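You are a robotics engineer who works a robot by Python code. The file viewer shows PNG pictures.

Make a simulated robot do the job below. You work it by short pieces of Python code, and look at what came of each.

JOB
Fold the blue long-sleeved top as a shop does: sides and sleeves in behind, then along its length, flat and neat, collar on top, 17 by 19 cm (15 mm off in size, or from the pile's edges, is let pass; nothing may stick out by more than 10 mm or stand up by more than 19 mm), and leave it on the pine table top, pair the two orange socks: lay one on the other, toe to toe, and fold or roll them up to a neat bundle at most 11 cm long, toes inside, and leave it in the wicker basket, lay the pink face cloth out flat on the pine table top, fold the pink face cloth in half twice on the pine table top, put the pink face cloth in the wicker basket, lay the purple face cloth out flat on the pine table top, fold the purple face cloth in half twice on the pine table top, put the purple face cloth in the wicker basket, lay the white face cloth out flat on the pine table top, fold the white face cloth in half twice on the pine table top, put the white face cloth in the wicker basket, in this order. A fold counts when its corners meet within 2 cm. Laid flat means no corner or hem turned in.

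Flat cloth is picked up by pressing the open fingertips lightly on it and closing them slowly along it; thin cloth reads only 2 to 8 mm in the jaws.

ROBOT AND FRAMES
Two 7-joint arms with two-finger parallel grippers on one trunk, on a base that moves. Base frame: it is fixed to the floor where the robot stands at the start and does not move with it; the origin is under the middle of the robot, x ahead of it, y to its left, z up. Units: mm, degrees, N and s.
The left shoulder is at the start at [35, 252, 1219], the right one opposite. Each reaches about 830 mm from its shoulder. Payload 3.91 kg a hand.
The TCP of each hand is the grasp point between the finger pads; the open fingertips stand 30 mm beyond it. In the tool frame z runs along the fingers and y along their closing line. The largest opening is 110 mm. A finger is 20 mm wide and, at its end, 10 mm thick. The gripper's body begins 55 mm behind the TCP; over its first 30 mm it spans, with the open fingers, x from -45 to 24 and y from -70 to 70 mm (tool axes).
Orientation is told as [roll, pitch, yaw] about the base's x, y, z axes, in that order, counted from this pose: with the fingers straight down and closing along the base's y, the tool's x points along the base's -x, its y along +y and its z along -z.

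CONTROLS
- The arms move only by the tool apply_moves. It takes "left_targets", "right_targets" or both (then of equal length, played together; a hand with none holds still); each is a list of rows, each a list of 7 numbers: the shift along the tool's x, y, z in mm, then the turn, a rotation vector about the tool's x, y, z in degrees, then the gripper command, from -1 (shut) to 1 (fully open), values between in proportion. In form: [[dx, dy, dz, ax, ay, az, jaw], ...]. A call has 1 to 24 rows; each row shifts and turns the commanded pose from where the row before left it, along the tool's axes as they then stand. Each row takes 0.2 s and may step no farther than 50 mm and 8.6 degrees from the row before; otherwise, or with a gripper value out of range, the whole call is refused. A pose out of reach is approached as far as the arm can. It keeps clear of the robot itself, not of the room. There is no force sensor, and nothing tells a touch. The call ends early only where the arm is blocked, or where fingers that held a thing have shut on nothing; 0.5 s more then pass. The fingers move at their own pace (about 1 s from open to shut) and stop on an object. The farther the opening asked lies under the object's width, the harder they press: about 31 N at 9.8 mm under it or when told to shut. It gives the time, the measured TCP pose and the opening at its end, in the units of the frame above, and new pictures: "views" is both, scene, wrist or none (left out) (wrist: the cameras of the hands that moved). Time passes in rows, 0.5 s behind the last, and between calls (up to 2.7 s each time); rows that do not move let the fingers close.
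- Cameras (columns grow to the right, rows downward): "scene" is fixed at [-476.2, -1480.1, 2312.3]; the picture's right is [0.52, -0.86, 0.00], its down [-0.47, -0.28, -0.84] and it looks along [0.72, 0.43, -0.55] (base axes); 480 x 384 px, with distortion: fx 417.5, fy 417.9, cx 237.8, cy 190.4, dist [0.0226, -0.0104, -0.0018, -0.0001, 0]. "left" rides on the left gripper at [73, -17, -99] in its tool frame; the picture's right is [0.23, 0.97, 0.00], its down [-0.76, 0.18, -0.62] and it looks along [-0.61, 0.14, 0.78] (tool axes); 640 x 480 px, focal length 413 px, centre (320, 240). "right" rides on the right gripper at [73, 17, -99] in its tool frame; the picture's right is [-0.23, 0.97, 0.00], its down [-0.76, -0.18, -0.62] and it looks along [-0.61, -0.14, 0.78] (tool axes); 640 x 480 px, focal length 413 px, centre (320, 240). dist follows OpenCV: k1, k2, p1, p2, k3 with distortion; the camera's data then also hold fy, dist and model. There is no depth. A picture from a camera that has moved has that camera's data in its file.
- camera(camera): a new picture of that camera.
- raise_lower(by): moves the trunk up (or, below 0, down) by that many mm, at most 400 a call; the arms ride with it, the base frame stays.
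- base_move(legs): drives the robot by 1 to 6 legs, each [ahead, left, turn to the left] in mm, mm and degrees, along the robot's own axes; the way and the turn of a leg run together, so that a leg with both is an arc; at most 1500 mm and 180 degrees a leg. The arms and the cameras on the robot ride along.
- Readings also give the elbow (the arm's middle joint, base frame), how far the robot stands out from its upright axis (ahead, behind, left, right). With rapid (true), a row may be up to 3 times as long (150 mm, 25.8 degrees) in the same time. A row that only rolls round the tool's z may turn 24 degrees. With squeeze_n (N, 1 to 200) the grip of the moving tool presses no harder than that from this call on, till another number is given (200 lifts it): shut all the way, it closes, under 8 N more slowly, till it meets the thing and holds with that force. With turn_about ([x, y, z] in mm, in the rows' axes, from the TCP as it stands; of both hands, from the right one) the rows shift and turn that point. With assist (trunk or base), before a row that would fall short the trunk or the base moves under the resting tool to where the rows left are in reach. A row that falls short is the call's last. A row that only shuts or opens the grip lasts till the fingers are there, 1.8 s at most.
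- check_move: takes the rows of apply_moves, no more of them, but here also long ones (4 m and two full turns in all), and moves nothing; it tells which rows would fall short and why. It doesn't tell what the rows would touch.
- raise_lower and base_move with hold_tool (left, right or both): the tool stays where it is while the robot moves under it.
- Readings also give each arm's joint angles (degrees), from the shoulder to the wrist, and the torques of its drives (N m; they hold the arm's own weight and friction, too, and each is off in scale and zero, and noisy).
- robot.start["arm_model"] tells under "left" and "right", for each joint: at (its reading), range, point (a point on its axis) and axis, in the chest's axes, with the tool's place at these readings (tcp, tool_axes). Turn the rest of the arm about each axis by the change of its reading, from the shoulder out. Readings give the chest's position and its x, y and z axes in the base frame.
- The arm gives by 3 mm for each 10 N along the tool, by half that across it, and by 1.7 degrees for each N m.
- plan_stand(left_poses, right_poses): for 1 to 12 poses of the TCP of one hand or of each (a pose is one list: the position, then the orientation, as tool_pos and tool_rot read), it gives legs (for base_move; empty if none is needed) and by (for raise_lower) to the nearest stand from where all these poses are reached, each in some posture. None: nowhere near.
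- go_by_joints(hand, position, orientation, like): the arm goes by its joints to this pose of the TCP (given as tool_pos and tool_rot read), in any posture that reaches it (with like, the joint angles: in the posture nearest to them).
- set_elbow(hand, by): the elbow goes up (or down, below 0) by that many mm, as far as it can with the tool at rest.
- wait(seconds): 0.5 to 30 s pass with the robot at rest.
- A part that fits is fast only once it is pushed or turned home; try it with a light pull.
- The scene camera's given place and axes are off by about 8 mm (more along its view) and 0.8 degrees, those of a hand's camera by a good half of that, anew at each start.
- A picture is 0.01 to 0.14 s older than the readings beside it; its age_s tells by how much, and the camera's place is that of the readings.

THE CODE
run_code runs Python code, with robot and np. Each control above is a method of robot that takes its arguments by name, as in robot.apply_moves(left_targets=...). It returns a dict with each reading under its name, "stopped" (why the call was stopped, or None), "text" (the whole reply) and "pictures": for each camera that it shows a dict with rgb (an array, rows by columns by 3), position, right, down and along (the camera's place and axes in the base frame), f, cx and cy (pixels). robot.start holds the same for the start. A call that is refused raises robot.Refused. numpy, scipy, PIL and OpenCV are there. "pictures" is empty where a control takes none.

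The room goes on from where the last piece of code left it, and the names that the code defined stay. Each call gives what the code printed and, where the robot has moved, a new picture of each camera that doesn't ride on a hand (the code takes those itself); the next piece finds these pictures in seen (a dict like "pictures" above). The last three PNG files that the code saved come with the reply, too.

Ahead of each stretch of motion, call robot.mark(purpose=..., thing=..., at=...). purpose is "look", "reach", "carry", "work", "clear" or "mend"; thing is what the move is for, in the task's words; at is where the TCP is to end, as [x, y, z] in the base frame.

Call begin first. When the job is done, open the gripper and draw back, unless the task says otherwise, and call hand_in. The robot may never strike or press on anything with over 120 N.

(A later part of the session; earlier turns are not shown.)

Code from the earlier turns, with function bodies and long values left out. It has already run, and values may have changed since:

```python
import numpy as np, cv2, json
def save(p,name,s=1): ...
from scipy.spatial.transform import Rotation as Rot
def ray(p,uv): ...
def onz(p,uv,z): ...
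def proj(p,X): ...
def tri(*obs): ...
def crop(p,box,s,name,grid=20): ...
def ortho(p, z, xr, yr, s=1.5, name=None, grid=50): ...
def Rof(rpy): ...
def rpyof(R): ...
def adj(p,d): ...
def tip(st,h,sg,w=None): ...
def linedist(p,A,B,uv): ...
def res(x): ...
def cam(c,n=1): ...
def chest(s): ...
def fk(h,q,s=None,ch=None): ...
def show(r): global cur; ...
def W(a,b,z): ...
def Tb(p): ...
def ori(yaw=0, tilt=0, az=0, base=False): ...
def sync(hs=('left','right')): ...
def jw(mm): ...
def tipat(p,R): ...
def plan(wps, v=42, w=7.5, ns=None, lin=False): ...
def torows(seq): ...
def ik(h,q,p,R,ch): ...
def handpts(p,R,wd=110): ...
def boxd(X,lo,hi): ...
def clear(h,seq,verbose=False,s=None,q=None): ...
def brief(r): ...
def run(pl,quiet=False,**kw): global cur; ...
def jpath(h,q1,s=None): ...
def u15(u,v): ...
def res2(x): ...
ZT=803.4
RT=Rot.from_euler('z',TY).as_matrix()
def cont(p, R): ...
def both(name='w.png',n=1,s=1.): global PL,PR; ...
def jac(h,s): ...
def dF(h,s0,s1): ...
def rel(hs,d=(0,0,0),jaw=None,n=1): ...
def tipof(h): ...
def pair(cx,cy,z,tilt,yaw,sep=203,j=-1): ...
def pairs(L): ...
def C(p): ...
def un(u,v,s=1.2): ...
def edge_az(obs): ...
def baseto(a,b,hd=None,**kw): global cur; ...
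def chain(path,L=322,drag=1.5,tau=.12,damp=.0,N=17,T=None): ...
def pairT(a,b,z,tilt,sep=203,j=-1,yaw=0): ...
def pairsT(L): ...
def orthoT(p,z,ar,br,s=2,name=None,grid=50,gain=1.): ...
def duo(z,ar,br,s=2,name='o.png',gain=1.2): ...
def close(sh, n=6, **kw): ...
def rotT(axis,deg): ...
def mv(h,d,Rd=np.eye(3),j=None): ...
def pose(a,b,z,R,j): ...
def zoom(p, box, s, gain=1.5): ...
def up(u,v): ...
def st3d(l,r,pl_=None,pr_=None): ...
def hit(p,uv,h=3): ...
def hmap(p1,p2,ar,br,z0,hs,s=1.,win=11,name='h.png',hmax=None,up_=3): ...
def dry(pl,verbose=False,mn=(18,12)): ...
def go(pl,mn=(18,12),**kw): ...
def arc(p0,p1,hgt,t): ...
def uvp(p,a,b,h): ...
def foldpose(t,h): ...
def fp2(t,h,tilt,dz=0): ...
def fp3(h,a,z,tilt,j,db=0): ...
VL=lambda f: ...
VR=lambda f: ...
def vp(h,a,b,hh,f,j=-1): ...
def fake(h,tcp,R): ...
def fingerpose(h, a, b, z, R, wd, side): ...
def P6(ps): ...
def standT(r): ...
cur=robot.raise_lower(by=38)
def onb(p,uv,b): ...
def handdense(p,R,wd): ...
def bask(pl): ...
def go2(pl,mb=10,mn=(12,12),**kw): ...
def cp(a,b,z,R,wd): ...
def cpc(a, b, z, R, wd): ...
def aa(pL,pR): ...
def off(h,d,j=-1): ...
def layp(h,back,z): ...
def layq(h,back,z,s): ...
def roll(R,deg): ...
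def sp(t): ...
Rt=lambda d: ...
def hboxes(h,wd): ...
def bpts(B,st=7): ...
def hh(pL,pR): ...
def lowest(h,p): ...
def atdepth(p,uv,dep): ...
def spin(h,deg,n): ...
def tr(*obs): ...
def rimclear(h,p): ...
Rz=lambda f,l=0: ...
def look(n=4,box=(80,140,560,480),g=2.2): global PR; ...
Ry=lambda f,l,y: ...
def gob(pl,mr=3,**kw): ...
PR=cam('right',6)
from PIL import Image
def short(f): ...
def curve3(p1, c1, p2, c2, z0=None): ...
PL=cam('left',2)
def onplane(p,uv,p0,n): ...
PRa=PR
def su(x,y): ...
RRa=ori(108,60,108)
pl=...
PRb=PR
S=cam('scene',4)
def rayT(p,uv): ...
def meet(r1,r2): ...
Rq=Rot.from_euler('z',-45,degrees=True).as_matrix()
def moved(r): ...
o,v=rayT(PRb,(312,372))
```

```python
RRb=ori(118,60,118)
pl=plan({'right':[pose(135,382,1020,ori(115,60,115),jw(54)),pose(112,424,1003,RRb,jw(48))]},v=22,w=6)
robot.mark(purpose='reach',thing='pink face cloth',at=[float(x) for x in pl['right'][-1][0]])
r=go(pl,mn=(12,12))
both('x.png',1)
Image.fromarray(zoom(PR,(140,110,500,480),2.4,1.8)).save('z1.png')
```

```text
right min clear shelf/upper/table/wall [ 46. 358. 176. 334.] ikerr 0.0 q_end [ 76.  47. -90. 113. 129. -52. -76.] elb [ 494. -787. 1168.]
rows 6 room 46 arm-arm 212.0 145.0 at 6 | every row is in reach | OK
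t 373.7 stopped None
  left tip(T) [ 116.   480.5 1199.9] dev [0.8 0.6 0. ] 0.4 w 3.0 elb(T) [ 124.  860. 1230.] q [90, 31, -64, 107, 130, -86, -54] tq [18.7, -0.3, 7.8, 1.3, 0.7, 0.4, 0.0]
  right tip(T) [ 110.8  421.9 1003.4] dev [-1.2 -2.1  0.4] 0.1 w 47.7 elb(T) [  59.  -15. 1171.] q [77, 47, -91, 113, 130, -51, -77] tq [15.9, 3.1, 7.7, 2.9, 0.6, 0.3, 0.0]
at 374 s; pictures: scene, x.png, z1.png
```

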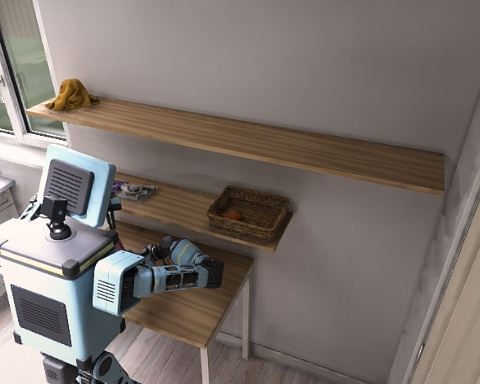

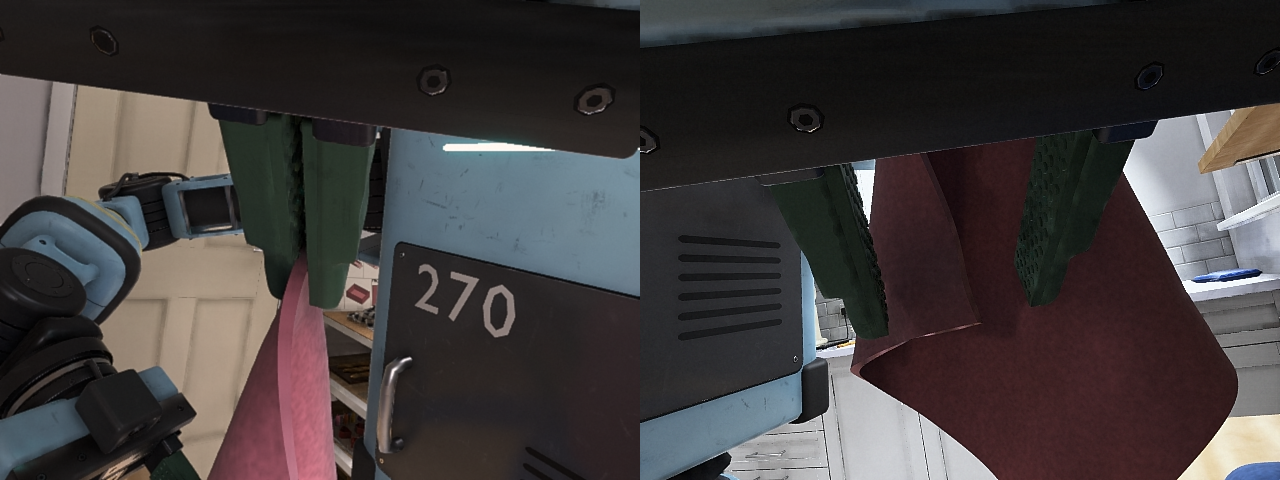

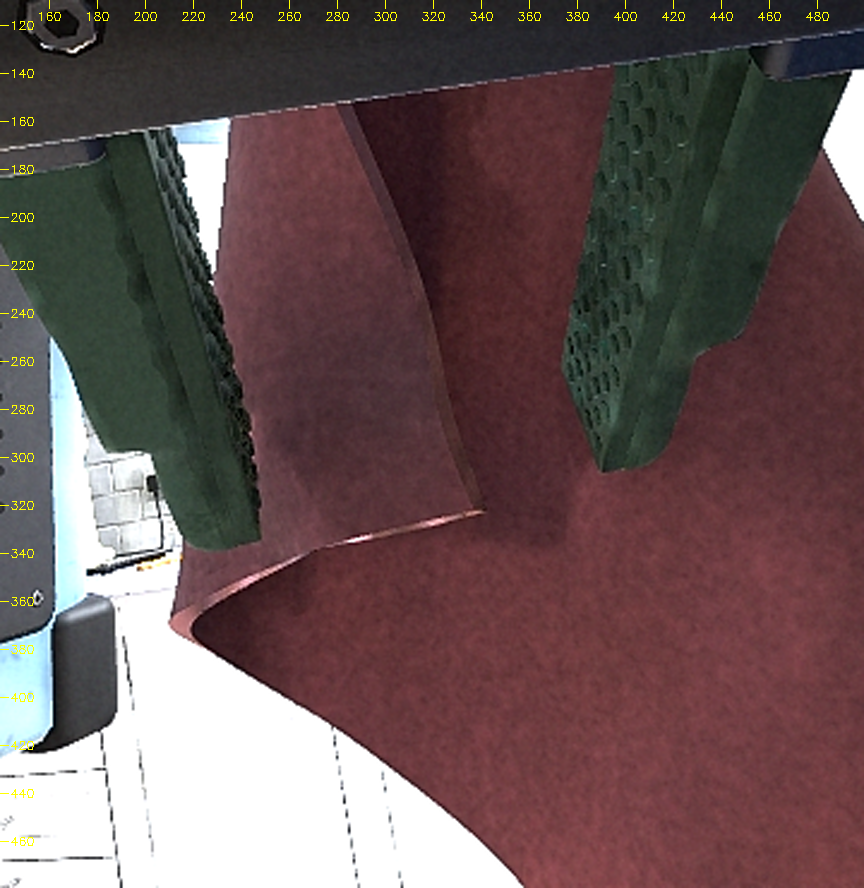

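```python
X,e=meet(rayT(PRb,(312,372)),rayT(PR,(341,323)));print(X,e)
def intool(h,X):
    p=np.array(cur[h+'_tool_pos']);R=Rof(cur[h+'_tool_rot']);return ((W(*X)-p)@R-[0,0,30]).round(1)
print('tool frame from the tip',intool('right',X))
X2,e=meet(moved(rayT(PRa,(366,331))),rayT(PR,(341,323)));print(X2,e,intool('right',X2))
```

```text
[134.2 385.2 997.6] 4.4
tool frame from the tip [ 26.7  -3.4 -34.6]
[125.3 405.7 996.3] 3.4 [ 16.7  -5.2 -14.7]
at 374 s; pictures: none, as the robot has not moved
```

```python
r=close({'right':(1,6,-4)},n=5)
both('x.png',1)
```

```text
t 376.4 stopped None
  left tip(T) [ 115.9  480.4 1199.8] dev [ 0.8  0.5 -0.1] 0.4 w 3.0 elb(T) [ 124.  860. 1229.] q [90, 31, -64, 107, 130, -86, -54] tq [18.6, -0.6, 7.7, 1.3, 0.6, 0.4, 0.0]
  right tip(T) [112.1 427.3 999.2] dev [-0.9 -2.7  0.2] 0.2 w 2.4 elb(T) [  62.  -10. 1168.] q [77, 46, -91, 112, 129, -51, -77] tq [16.5, 1.8, 7.9, 2.0, 0.6, 0.2, 0.0]
at 376 s; pictures: scene, x.png
```

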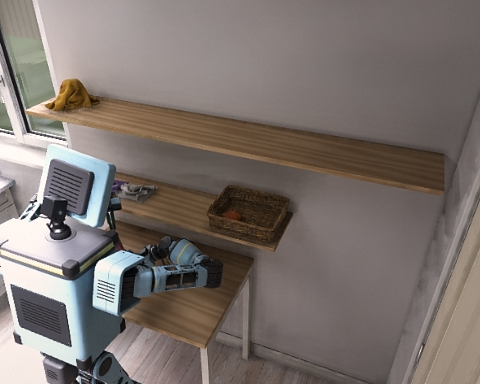

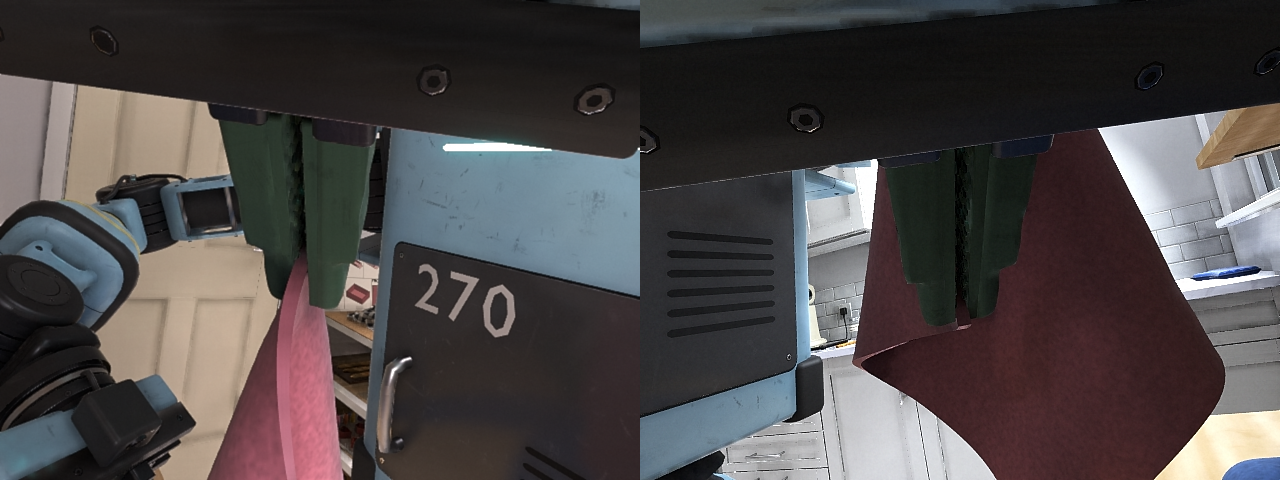

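```python
pl=plan({'left':[pose(100,475,1165,ori(-112,52,-112),-1),pose(75,445,1085,ori(-88,55,-88),-1)],
         'right':[pose(98,330,1030,ori(104,38,104),-1),pose(75,242,1080,ori(90,10,90),-1)]},v=28,w=6.5)
print([round(np.linalg.norm((a[0]+30*a[1][:,2])-(b[0]+30*b[1][:,2]))) for a,b in zip(pl['left'],pl['right'])])
robot.mark(purpose='work',thing='pink face cloth',at=[float(x) for x in pl['right'][-1][0]])
r=go(pl,mn=(12,12))
both('x.png',1)
```

```text
[207, 203, 200, 198, 198, 199, 199, 199, 200, 203]
left min clear shelf/upper/table/wall [ 89. 162. 271. 320.] ikerr 0.1 q_end [ 76.  46. -79. 143.  70. -44.   9.] elb [ 358.  147. 1169.]
right min clear shelf/upper/table/wall [ 63. 286. 172. 349.] ikerr 5.5 q_end [114.  68. -98. 144. 102. -79. -14.] elb [ 421. -874. 1297.]
rows 9 room 78 arm-arm 146.0 144.0 at 1 | right hand would fall short: row 9 (row 9: joint 4 at its end (1 is at the shoulder); short by 6.0 mm and 2.0 degrees; the last pose is in reach with the trunk moved by -150.0 mm; with assist the robot looks for a place from which the rows are in reach) | NOT OK
Traceback (most recent call last):
  File "code221", line 6, in <module>
    r=go(pl,mn=(12,12))
  File "code55", line 25, in go
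    if not dry(pl,mn=mn): raise RuntimeError('path not run')
                          ^^^^^^^^^^^^^^^^^^^^^^^^^^^^^^^^^^
RuntimeError: path not run
at 376 s; pictures: scene
```

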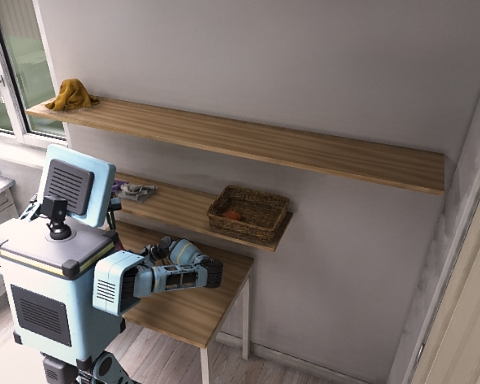

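```python
pl=plan({'left':[pose(108,475,1165,ori(-112,52,-112),-1),pose(95,445,1078,ori(-88,55,-88),-1)],
         'right':[pose(106,330,1030,ori(104,42,104),-1),pose(95,242,1072,ori(90,22,90),-1)]},v=28,w=6.5)
robot.mark(purpose='work',thing='pink face cloth',at=[float(x) for x in pl['right'][-1][0]])
r=go(pl,mn=(12,12))
both('x.png',1)
```

```text
left min clear shelf/upper/table/wall [ 89. 162. 264. 320.] ikerr 0.1 q_end [ 75.  46. -79. 139.  73. -43.   4.] elb [ 358.  147. 1168.]
right min clear shelf/upper/table/wall [ 63. 289. 172. 349.] ikerr 0.0 q_end [107.  75. -96. 140. 104. -70. -27.] elb [ 387. -897. 1273.]
rows 8 room 76 arm-arm 146.0 146.0 at 0 | every row is in reach | OK
t 378.6 stopped None
  left tip(T) [  96.   444.9 1078.4] dev [ 0.9 -0.1  0.4] 0.2 w 3.0 elb(T) [  63.  931. 1168.] q [76, 46, -79, 139, 73, -43, 4] tq [14.1, 0.6, 6.8, 2.8, 0.0, 0.6, 0.1]
  right tip(T) [  95.1  238.8 1072.2] dev [ 0.2 -3.3  0.2] 0.3 w 2.4 elb(T) [ -65. -107. 1269.] q [105, 76, -94, 140, 104, -71, -28] tq [10.2, -0.5, 6.7, -0.0, 0.1, 0.4, 0.0]
at 379 s; pictures: scene, x.png
```

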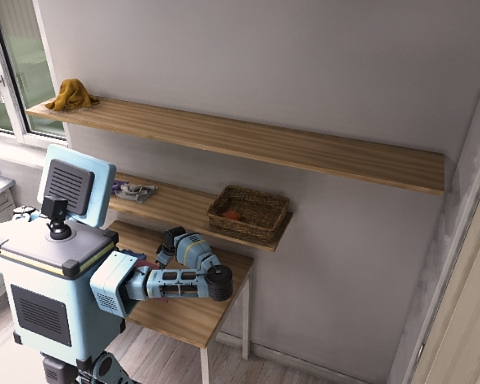

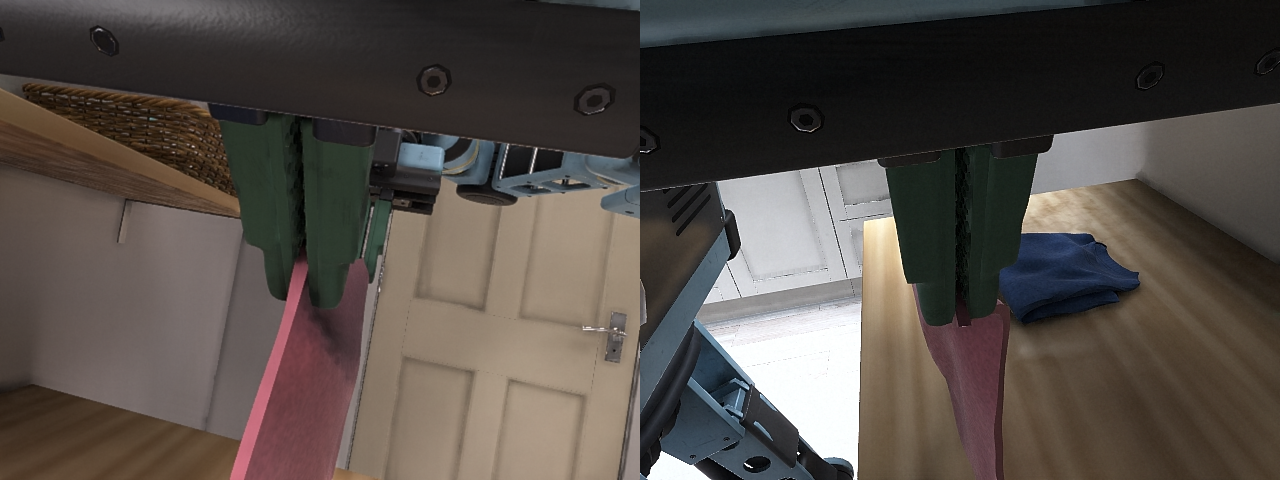

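```python
wl=[(88,445,1043,ori(-88,54,-88)),(110,445,1005,ori(-84,50,-84)),(172,445,928,ori(-70,40,-70)),(236,445,865,ori(-56,30,-56)),(280,445,828,ori(-45,22,-45))]
wr=[(88,241,1039,ori(90,21,90)),(110,241,1002,ori(90,20,90)),(172,241,926,ori(90,17,90)),(236,240,862,ori(90,14,90)),(282,240,824,ori(90,12,90))]
pl=plan({'left':[pose(*w,-1) for w in wl],'right':[pose(*w,-1) for w in wr]},v=26,w=6.5)
print([lowest('left',p) for p in pl['left'][-3:]])
robot.mark(purpose='work',thing='pink face cloth',at=[float(x) for x in pl['right'][-1][0]])
r=go(pl,mn=(12,12))
both('x.png',1)
```

```text
[array([166., 561., 914.]), array([178., 551., 906.]), array([192., 434., 898.])]
left min clear shelf/upper/table/wall [ 85. 352.  94. 267.] ikerr 0.0 q_end [ 64.  17. -85.  89.  48. -64.  29.] elb [ 418.    6. 1081.]
right min clear shelf/upper/table/wall [ 42. 289.  99. 251.] ikerr 0.0 q_end [  82.   42. -105.   87.   88.  -55.  -46.] elb [ 512. -765. 1179.]
rows 13 room 42 arm-arm 188.0 125.0 at 13 | every row is in reach | OK
t 382.9 stopped None
  left tip(T) [282.4 445.3 827.2] dev [ 2.4  0.3 -0.8] 0.0 w 3.0 elb(T) [  99.  782. 1079.] q [64, 17, -84, 88, 48, -64, 28] tq [18.7, -2.3, 7.3, 4.7, -0.2, 0.3, 0.1]
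  right tip(T) [280.3 238.9 823.7] dev [-1.7 -1.2 -0.3] 0.1 w 2.4 elb(T) [  80.    5. 1179.] q [82, 42, -105, 87, 88, -55, -46] tq [19.0, 3.2, 7.6, 1.2, 0.1, 0.1, 0.0]
at 383 s; pictures: scene, x.png
```

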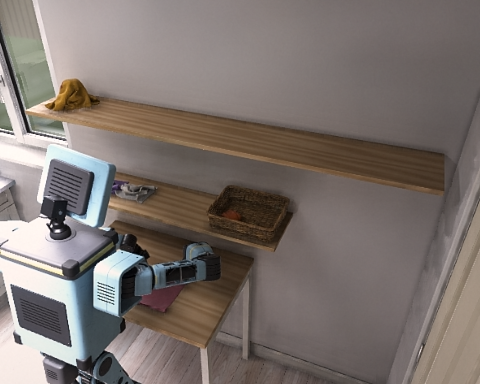

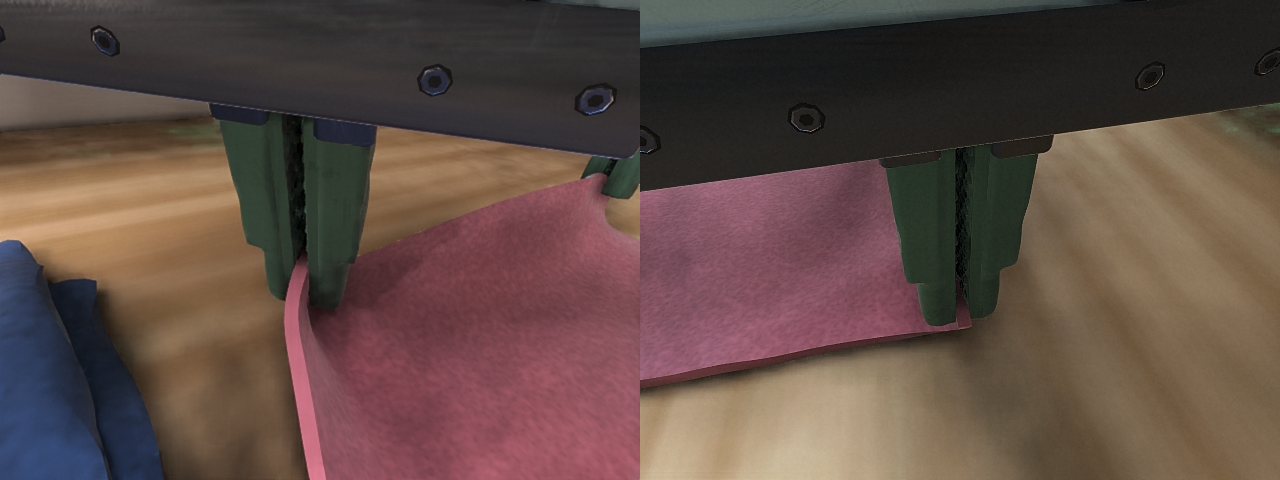

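```python
HL=ori(-80,8,-80);HR=ori(80,8,80)
pl=plan({'left':[mv('left',(6,6,0),j=jw(16)),mv('left',(16,14,10),j=jw(30)),pose(285,462,ZT+80,ori(-58,16,-58),jw(36)),pose(225,458,ZT+125,HL,jw(38))],
         'right':[mv('right',(8,-1,0),j=jw(16)),mv('right',(20,-4,10),j=jw(30)),pose(287,232,ZT+80,ori(86,10,86),jw(36)),pose(225,228,ZT+125,HR,jw(38))]},ns=[2,2,3,4])
robot.mark(purpose='clear',thing='pink face cloth',at=[float(x) for x in pl['right'][-1][0]])
r=go(pl,mn=(12,12))
both('x.png',2);duo(ZT+4,(0,380),(160,540),1.7)
```

```text
left min clear shelf/upper/table/wall [ 15. 358.  94. 247.] ikerr 0.1 q_end [ 78.  18. -85.  98.  72. -83.  -1.] elb [ 451.   13. 1152.]
right min clear shelf/upper/table/wall [ -8. 337.  99. 231.] ikerr 0.3 q_end [  94.   53. -106.  112.   84.  -66.  -21.] elb [ 485. -817. 1237.]
rows 11 room -8 arm-arm 125.0 128.0 at 0 | every row is in reach | NOT OK
Traceback (most recent call last):
  File "code224", line 6, in <module>
    r=go(pl,mn=(12,12))
  File "code55", line 25, in go
    if not dry(pl,mn=mn): raise RuntimeError('path not run')
                          ^^^^^^^^^^^^^^^^^^^^^^^^^^^^^^^^^^
RuntimeError: path not run
at 383 s; pictures: scene
```

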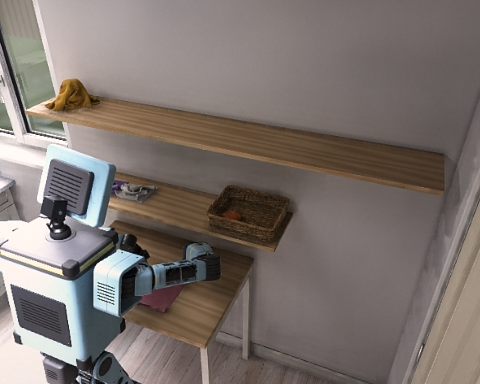

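```python
pl=plan({'left':[mv('left',(6,6,0),j=jw(16)),mv('left',(16,14,10),j=jw(30)),pose(262,462,ZT+62,ori(-58,16,-58),jw(36)),pose(205,458,ZT+122,HL,jw(38))],
         'right':[mv('right',(8,-1,0),j=jw(16)),mv('right',(18,-4,10),j=jw(30)),pose(258,232,ZT+56,ori(84,11,84),jw(36)),pose(205,228,ZT+122,HR,jw(38))]},ns=[2,2,3,4])
robot.mark(purpose='clear',thing='pink face cloth',at=[float(x) for x in pl['right'][-1][0]])
r=go(pl,mn=(12,12))
both('x.png',2);duo(ZT+4,(0,380),(160,540),1.7)
```

```text
left min clear shelf/upper/table/wall [ 47. 365.  94. 251.] ikerr 0.1 q_end [ 77.  19. -86. 102.  70. -83.   2.] elb [ 447.   17. 1148.]
right min clear shelf/upper/table/wall [ 27. 345.  99. 233.] ikerr 0.3 q_end [  94.   55. -106.  116.   82.  -66.  -18.] elb [ 478. -826. 1235.]
rows 11 room 27 arm-arm 125.0 128.0 at 0 | every row is in reach | OK
t 386.2 stopped None
  left tip(T) [206.4 456.9 925.1] dev [ 1.4 -1.  -0.3] 0.2 w 36.9 elb(T) [ 132.  788. 1149.] q [77, 18, -86, 101, 70, -83, 2] tq [18.4, -2.0, 7.8, 3.2, -0.1, 0.0, 0.1]
  right tip(T) [205.4 225.7 926.5] dev [ 0.4 -2.3  1.1] 0.3 w 36.6 elb(T) [  38.  -49. 1239.] q [94, 55, -107, 116, 82, -66, -19] tq [16.2, 1.1, 7.5, 1.0, 0.1, 0.1, -0.0]
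at 386 s; pictures: scene, x.png, o.png
```

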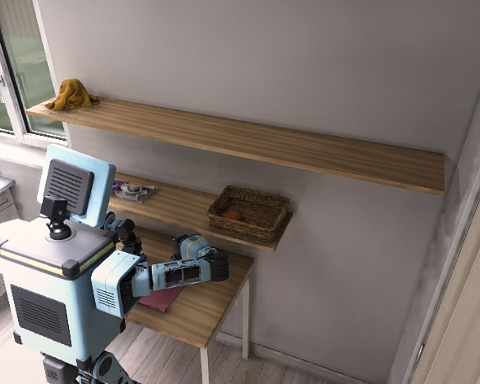

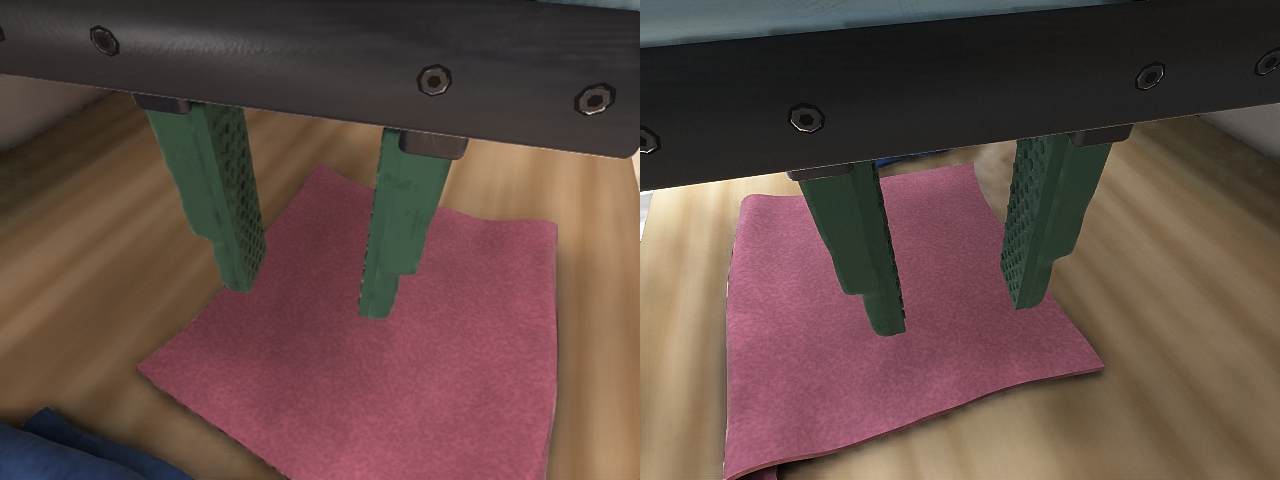

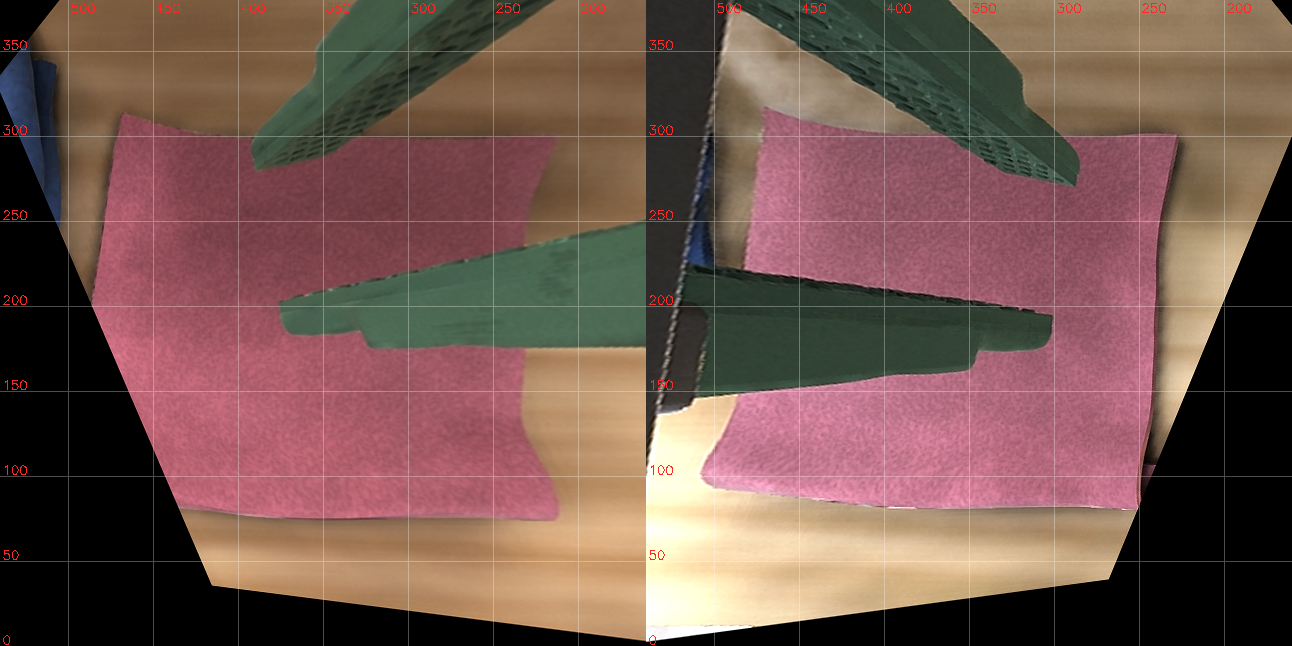

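```python
Image.fromarray(zoom(PR,(60,380,260,480),5,1.5)).save('z1.png')
S=cam('scene',10);S['cam']='scene';S['rgb']=np.clip(S['rgb']*1.5,0,255).astype(np.uint8);crop(S,(125,275,195,325),14,'s.png')
print('near right',st3d((557,226),(87,476)))
print('far right',st3d((322,165),(464,367)),'far left',st3d((137,367),(333,162)))
Q=hmap(PL,PR,(50,330),(210,500),ZT,np.arange(0,26,1.),s=1.0,win=15,hmax=25)
```

```text
near right (array([ 85.7, 244. ,  22.2]), 3.8)
far right (array([294.1, 224.5,  11. ]), 2.4) far left (array([314.6, 467.6,   4.2]), 1.9)
at 386 s; pictures: z1.png, s.png, h.png
```

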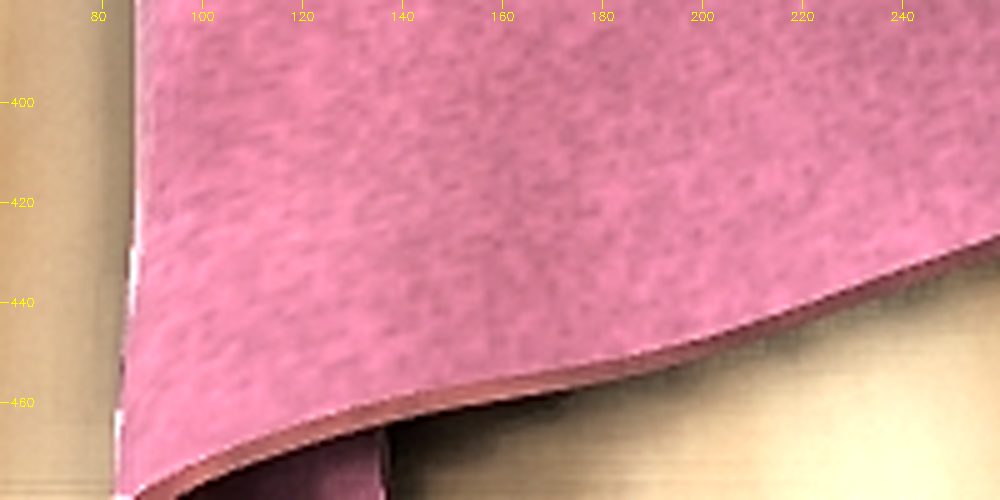

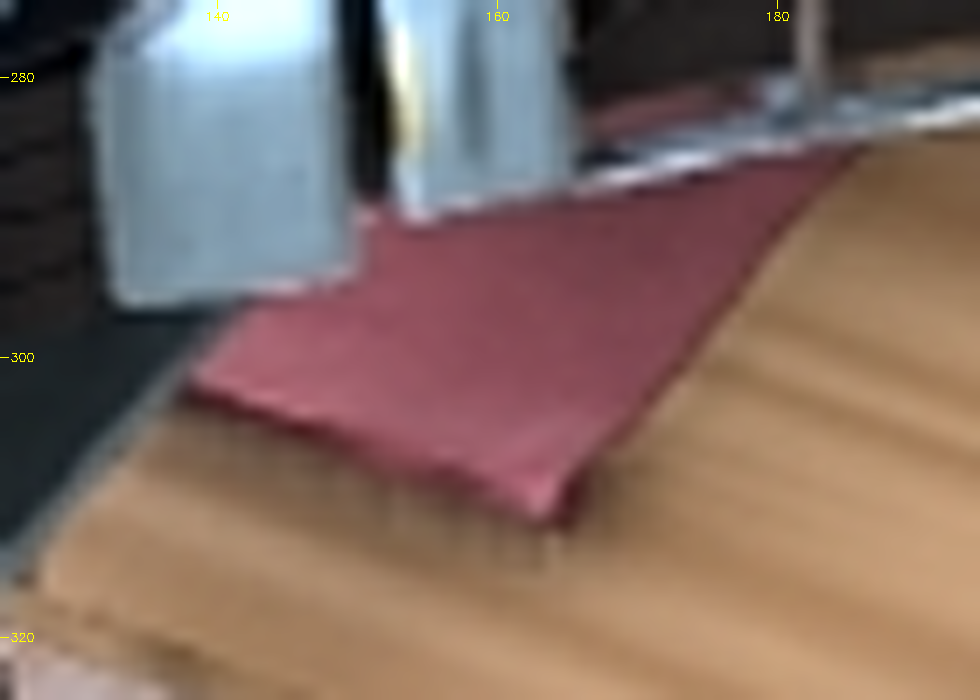

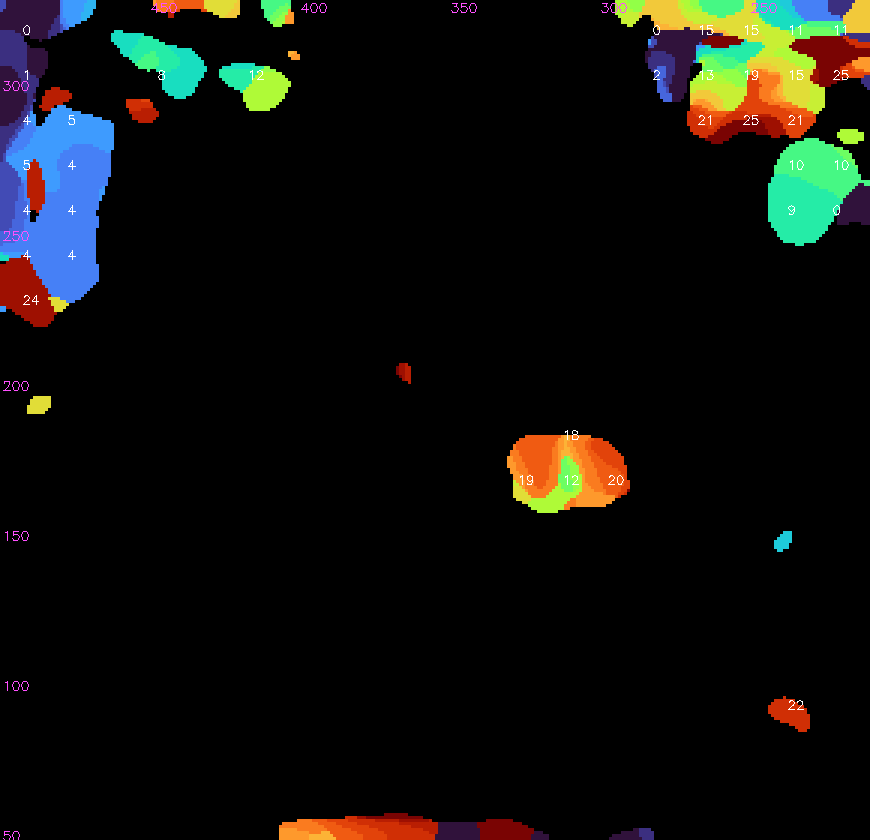

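```python
RLh_=ori(-90,4,-90);RRh_=ori(90,4,90)
pl=plan({'left':[cpc(255,444,ZT+45,RLh_,24),cpc(276,440,ZT+2.5,RLh_,16)],
         'right':[cpc(245,246,ZT+45,RRh_,24),cpc(262,254,ZT+2.0,RRh_,16)]},v=[35,20])
robot.mark(purpose='mend',thing='pink face cloth',at=[float(x) for x in pl['right'][-1][0]])
r=go(pl,mn=(12,12))
```

```text
left min clear shelf/upper/table/wall [ 34. 365.  86. 257.] ikerr 0.0 q_end [ 71.   5. -92.  67.  69. -73. -26.] elb [ 453.  -61. 1111.]
right min clear shelf/upper/table/wall [ 40. 342.  86. 271.] ikerr 0.3 q_end [  83.   37. -111.   90.   80.  -58.  -33.] elb [ 524. -741. 1179.]
rows 6 room 34 arm-arm 141.0 109.0 at 6 | every row is in reach | OK
t 388.4 stopped None
  left tip(T) [277.8 439.2 807.3] dev [ 1.8 -0.8  0.7] 0.1 w 15.9 elb(T) [ 124.  710. 1109.] q [71, 5, -91, 66, 69, -73, -26] tq [19.0, -3.1, 5.7, 3.6, 0.1, 0.2, 0.1]
  right tip(T) [260.3 252.6 806.7] dev [-1.5 -1.4  0.6] 0.5 w 15.6 elb(T) [  94.   27. 1178.] q [83, 38, -110, 90, 80, -58, -34] tq [18.7, 1.6, 6.8, 1.6, 0.0, -0.0, 0.0]
at 388 s; pictures: scene
```

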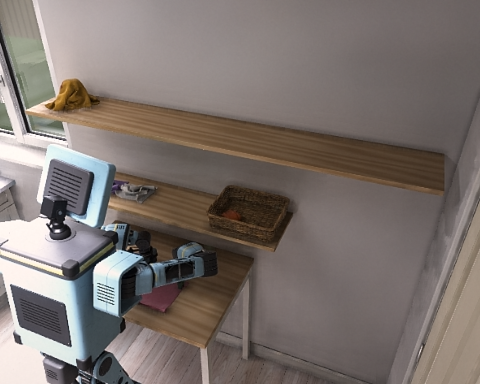

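```python
pl=plan({'left':[mv('left',(50,-8,-0.3))],'right':[mv('right',(65,-8,-0.3))]},v=13)
r=go(pl,mn=(12,12))
both('x.png',1)
S=cam('scene',10);S['cam']='scene';S['rgb']=np.clip(S['rgb']*1.5,0,255).astype(np.uint8);crop(S,(125,275,195,325),14,'s.png')
```

```text
left min clear shelf/upper/table/wall [ 36. 404.  86. 207.] ikerr 0.3 q_end [ 72.  -3. -89.  46.  72. -71. -39.] elb [ 459. -110. 1118.]
right min clear shelf/upper/table/wall [ 26. 361.  85. 206.] ikerr 0.3 q_end [  82.   31. -107.   72.   87.  -60.  -47.] elb [ 535. -705. 1170.]
rows 6 room 26 arm-arm 109.0 108.0 at 6 | every row is in reach | OK
t 390.0 stopped None
  left tip(T) [326.6 431.9 807.3] dev [ 0.6 -0.1  1. ] 0.1 w 15.9 elb(T) [ 125.  663. 1116.] q [72, -3, -88, 46, 72, -72, -38] tq [20.4, -3.6, 4.8, 3.0, -0.2, 0.2, 0.1]
  right tip(T) [325.3 244.2 806.6] dev [-1.6 -1.9  0.8] 0.4 w 15.6 elb(T) [ 113.   59. 1171.] q [83, 31, -107, 73, 88, -60, -48] tq [19.7, 2.1, 7.3, 0.6, -0.2, 0.1, 0.0]
at 390 s; pictures: scene, x.png, s.png
```

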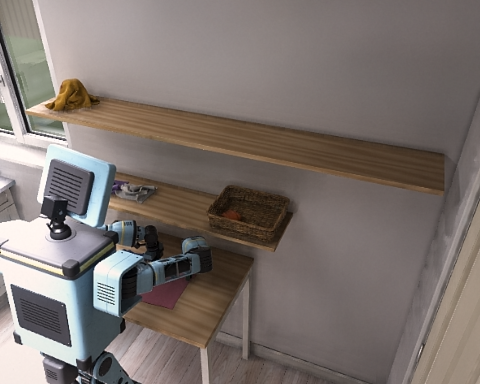

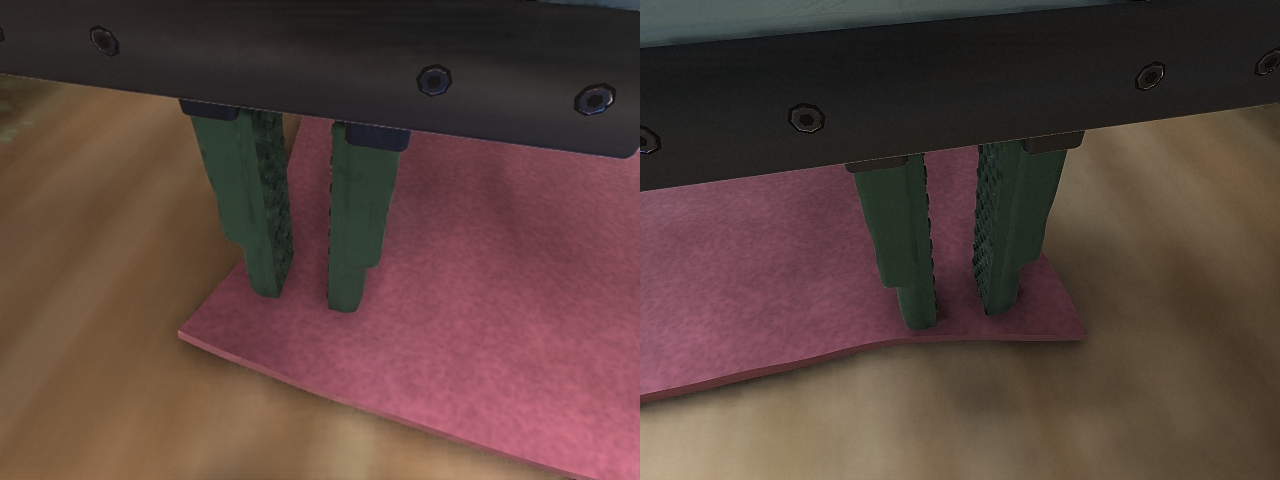

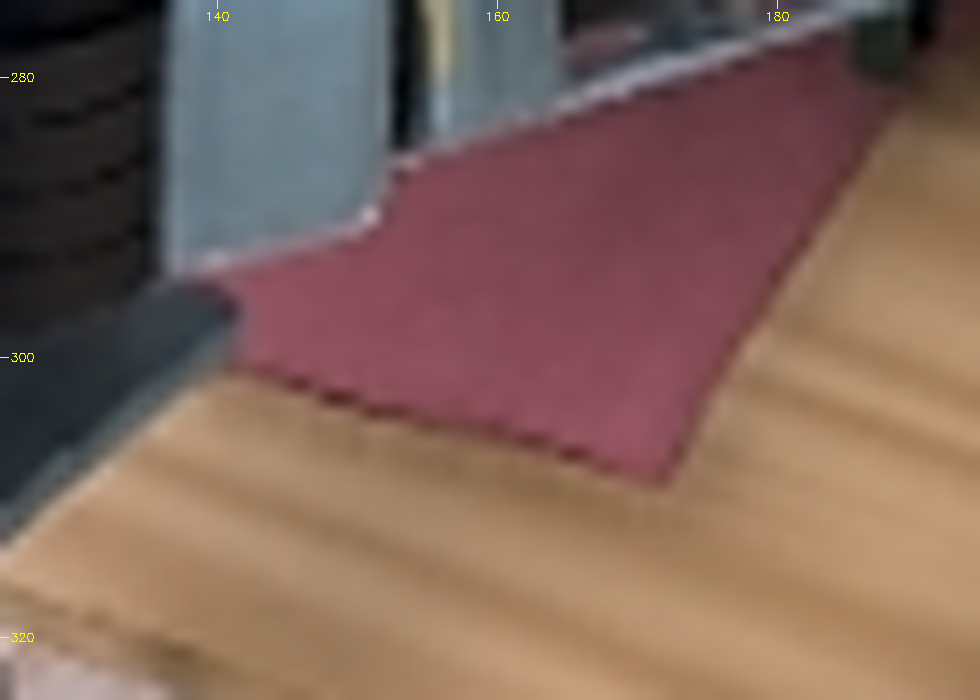

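```python
HL=ori(-84,6,-84);HR=ori(84,6,84)
pl=plan({'left':[mv('left',(-4,2,14)),pose(265,445,ZT+45,RLh_,jw(16)),pose(215,462,ZT+115,HL,jw(16))],
         'right':[mv('right',(-4,-2,14)),pose(260,232,ZT+45,RRh_,jw(16)),pose(215,215,ZT+115,HR,jw(16))]},v=[14,36,36])
robot.mark(purpose='clear',thing='pink face cloth',at=[float(x) for x in pl['right'][-1][0]])
r=go(pl,mn=(12,12))
both('x.png',2);duo(ZT+4,(50,410),(160,540),1.7)
```

```text
left min clear shelf/upper/table/wall [ 29. 368.  86. 207.] ikerr 0.0 q_end [ 77.  17. -86.  98.  71. -85.  -4.] elb [ 449.   11. 1145.]
right min clear shelf/upper/table/wall [ 21. 341.  85. 206.] ikerr 0.2 q_end [  95.   54. -109.  113.   83.  -66.  -25.] elb [ 482. -821. 1239.]
rows 6 room 21 arm-arm 108.0 111.0 at 0 | every row is in reach | OK
t 391.7 stopped None
  left tip(T) [216.7 461.5 918.5] dev [ 1.6 -0.4  0.1] 0.2 w 15.9 elb(T) [ 135.  783. 1152.] q [78, 17, -88, 98, 72, -83, -3] tq [18.7, -1.0, 7.4, 3.6, 0.1, 0.1, 0.1]
  right tip(T) [213.9 212.9 917.8] dev [-1.1 -2.1 -0.6] 0.2 w 15.6 elb(T) [  41.  -46. 1237.] q [94, 55, -108, 113, 83, -67, -25] tq [17.1, 1.2, 8.3, 1.0, 0.0, -0.0, -0.1]
at 392 s; pictures: scene, x.png, o.png
```

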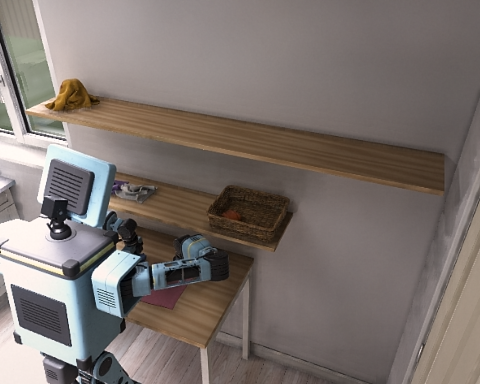

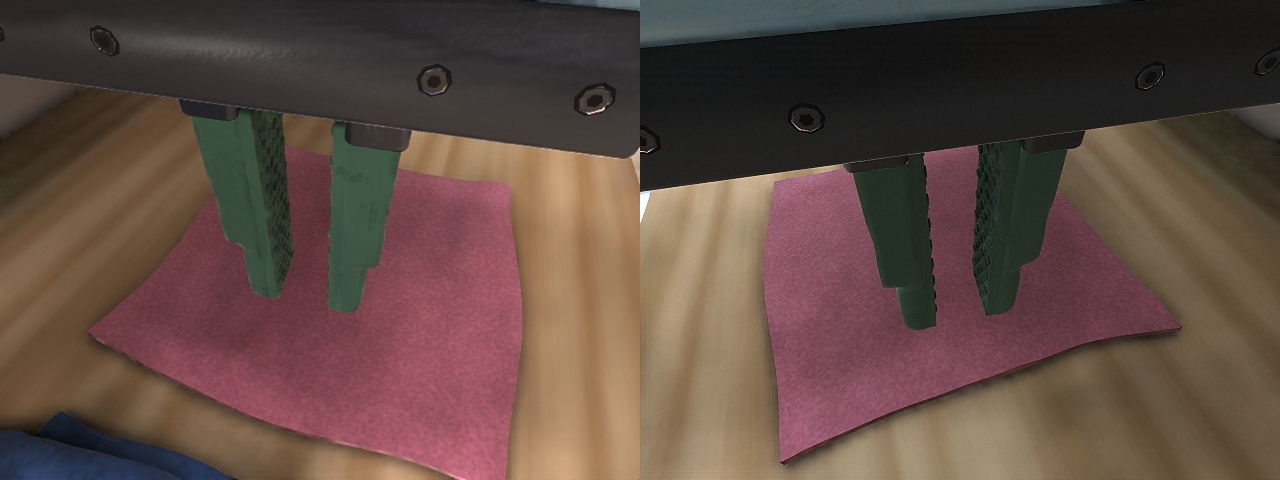

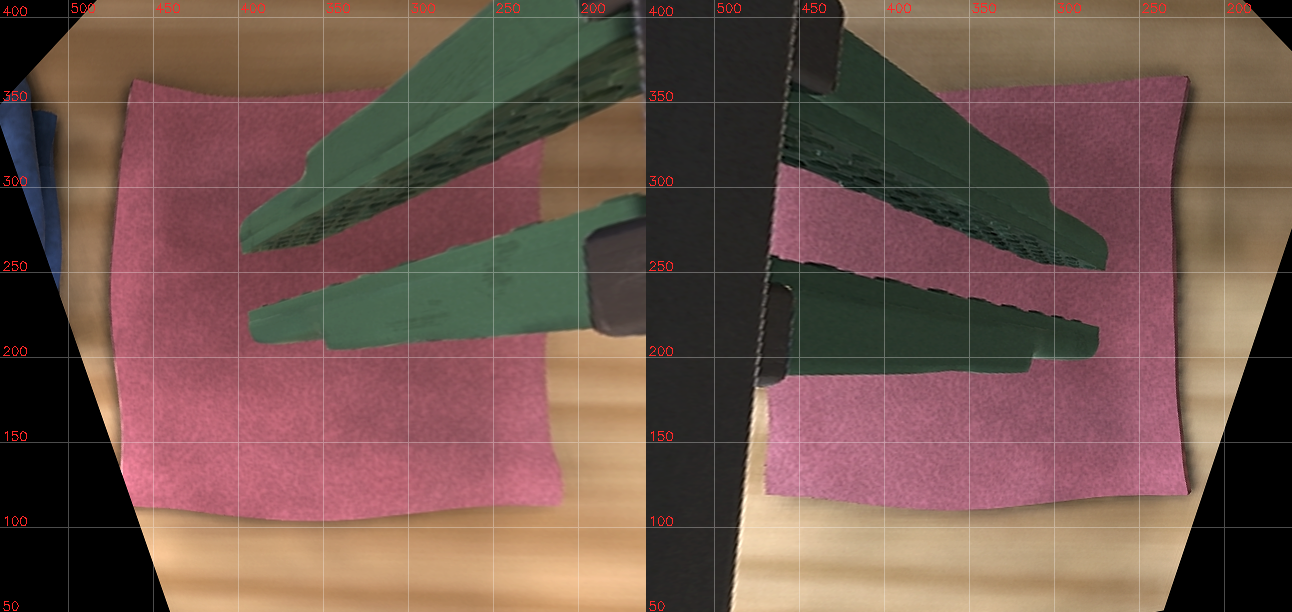

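```python
print('NR',st3d((511,185),(141,461)),'FR(R only)',hit(PR,[(540,326)],8),'FL',hit(PL,[(89,332)],5),'NL',hit(PR,[(135,181)],6))
GL=rotT((0,1,0),3.5)@ori(-90,12,-90);GR=rotT((0,1,0),3.5)@ori(90,6,90)
print('finger dirs',(GL[:,2]@RT).round(2),(GR[:,2]@RT).round(2))
pl=plan({'left':[cpc(275,452,ZT+48,GL,30),cpc(340,446,ZT+22,GL,32),cpc(352,446,ZT-0.5,GL,32)],
         'right':[cpc(275,230,ZT+45,GR,30),cpc(342,238,ZT+22,GR,32),cpc(355,238,ZT-0.5,GR,32)]},v=[38,32,14])
dry(pl,mn=(12,12))
```

```text
NR (array([117.9, 219.7,   9.9]), 3.6) FR(R only) [[362.1 220.8]] FL [[361.1 462.1]] NL [[121.1 466.5]]
finger dirs [-0.06 -0.21 -0.98] [-0.06  0.1  -0.99]
left min clear shelf/upper/table/wall [ 14. 365.  77. 172.] ikerr 0.1 q_end [ 72.  -4. -84.  36.  81. -69. -53.] elb [ 461. -110. 1118.]
right min clear shelf/upper/table/wall [ -1. 342.  80. 169.] ikerr 0.2 q_end [  81.   26. -104.   57.   96.  -63.  -60.] elb [ 542. -678. 1161.]
rows 7 room -1 arm-arm 161.0 146.0 at 5 | every row is in reach | NOT OK
at 392 s; pictures: scene
```

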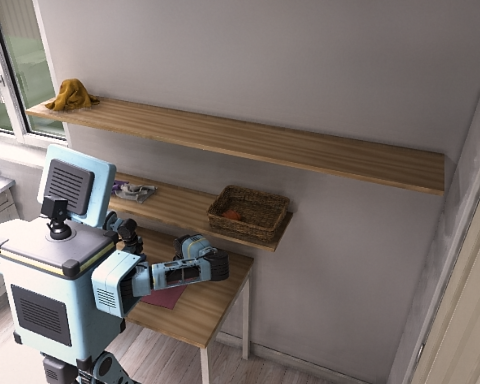

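```python
GL=rotT((0,1,0),2.5)@ori(-90,12,-90);GR=rotT((0,1,0),2.5)@ori(90,12,90)
pl=plan({'left':[cpc(290,452,ZT+52,Rt(16)@GL,30),cpc(346,446,ZT+16,Rt(8)@GL,32),cpc(352,446,ZT-0.5,GL,32)],
         'right':[cpc(290,230,ZT+52,Rt(16)@GR,30),cpc(349,238,ZT+16,Rt(8)@GR,32),cpc(355,238,ZT-0.5,GR,32)]},v=[38,32,12],w=5)
dry(pl,mn=(12,12))
_=clear('right',pl['right'],True)
```

```text
left min clear shelf/upper/table/wall [ 27. 365.  78. 174.] ikerr 0.2 q_end [ 72.  -2. -85.  38.  81. -68. -51.] elb [ 461. -104. 1117.]
right min clear shelf/upper/table/wall [ 15. 342.  78. 171.] ikerr 0.0 q_end [  80.   29. -103.   58.  101.  -60.  -64.] elb [ 537. -695. 1158.]
rows 8 room 15 arm-arm 161.0 155.0 at 8 | every row is in reach | OK
[215. 212. 948.] [ 50. 342. 197. 315.   0.] [  94.   54. -108.  113.   83.  -67.  -25.] [  43.  -46. 1237.]
[232. 215. 932.] [ 46. 347. 175. 303.   0.] [  92.   53. -108.  110.   79.  -62.  -27.] [  46.  -42. 1228.]
[251. 219. 916.] [ 43. 352. 153. 290.   0.] [  90.   52. -108.  107.   76.  -57.  -29.] [  50.  -38. 1219.]
[271. 222. 900.] [ 43. 357. 131. 274.   0.] [  88.   51. -108.  104.   73.  -52.  -32.] [  54.  -32. 1209.]
[294. 225. 885.] [ 37. 358. 114. 251.   0.] [  86.   48. -108.   97.   75.  -49.  -36.] [  65.  -19. 1200.]
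[323. 229. 868.] [ 31. 357. 102. 218.   0.] [  85.   42. -107.   85.   84.  -49.  -45.] [  85.    8. 1189.]
[345. 232. 854.] [ 22. 360.  92. 194.   0.] [  83.   37. -105.   75.   91.  -52.  -53.] [ 100.   33. 1177.]
[353. 232. 844.] [ 16. 365.  87. 182.   0.] [  81.   33. -104.   66.   96.  -56.  -59.] [ 108.   53. 1167.]
[356. 232. 835.] [ 15. 370.  78. 171.   0.] [  80.   29. -103.   58.  101.  -60.  -64.] [ 115.   72. 1158.]
right min clear shelf/upper/table/wall [ 15. 342.  78. 171.] ikerr 0.0 q_end [  80.   29. -103.   58.  101.  -60.  -64.] elb [ 537. -695. 1158.]
at 392 s; pictures: scene
```

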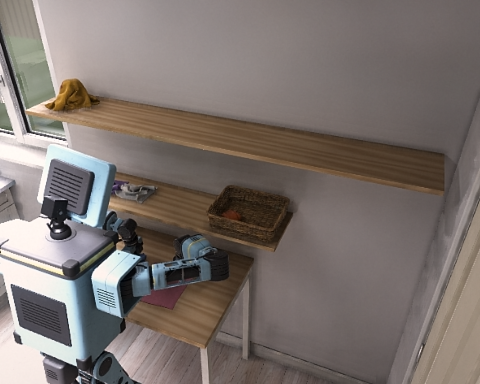

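```python
robot.mark(purpose='reach',thing='pink face cloth',at=[float(x) for x in pl['right'][-1][0]])
r=go(pl,mn=(12,12))
def pair2(box=(180,200,460,400),s=2.4,g=1.4,n=1):
    both('x.png',n);Image.fromarray(np.hstack([zoom(PL,box,s,g),zoom(PR,box,s,g)])).save('x.png')
pair2()
```

```text
left min clear shelf/upper/table/wall [ 27. 365.  78. 174.] ikerr 0.2 q_end [ 72.  -2. -85.  38.  81. -68. -51.] elb [ 461. -104. 1117.]
right min clear shelf/upper/table/wall [ 15. 342.  78. 171.] ikerr 0.0 q_end [  80.   29. -103.   58.  101.  -60.  -64.] elb [ 537. -695. 1158.]
rows 8 room 15 arm-arm 161.0 155.0 at 8 | every row is in reach | OK
t 393.9 stopped None
  left tip(T) [353.1 446.2 807.2] dev [1.1 0.2 1.2] 0.1 w 30.9 elb(T) [ 125.  664. 1118.] q [72, -3, -84, 37, 80, -68, -52] tq [20.1, -3.0, 3.8, 3.1, 0.1, -0.2, 0.0]
  right tip(T) [353.8 236.8 806.5] dev [-0.9 -1.3  0.5] 0.5 w 31.2 elb(T) [ 114.   73. 1157.] q [79, 29, -102, 58, 101, -61, -65] tq [21.2, 2.8, 5.9, 0.9, 0.1, 0.1, 0.0]
at 394 s; pictures: scene, x.png
```

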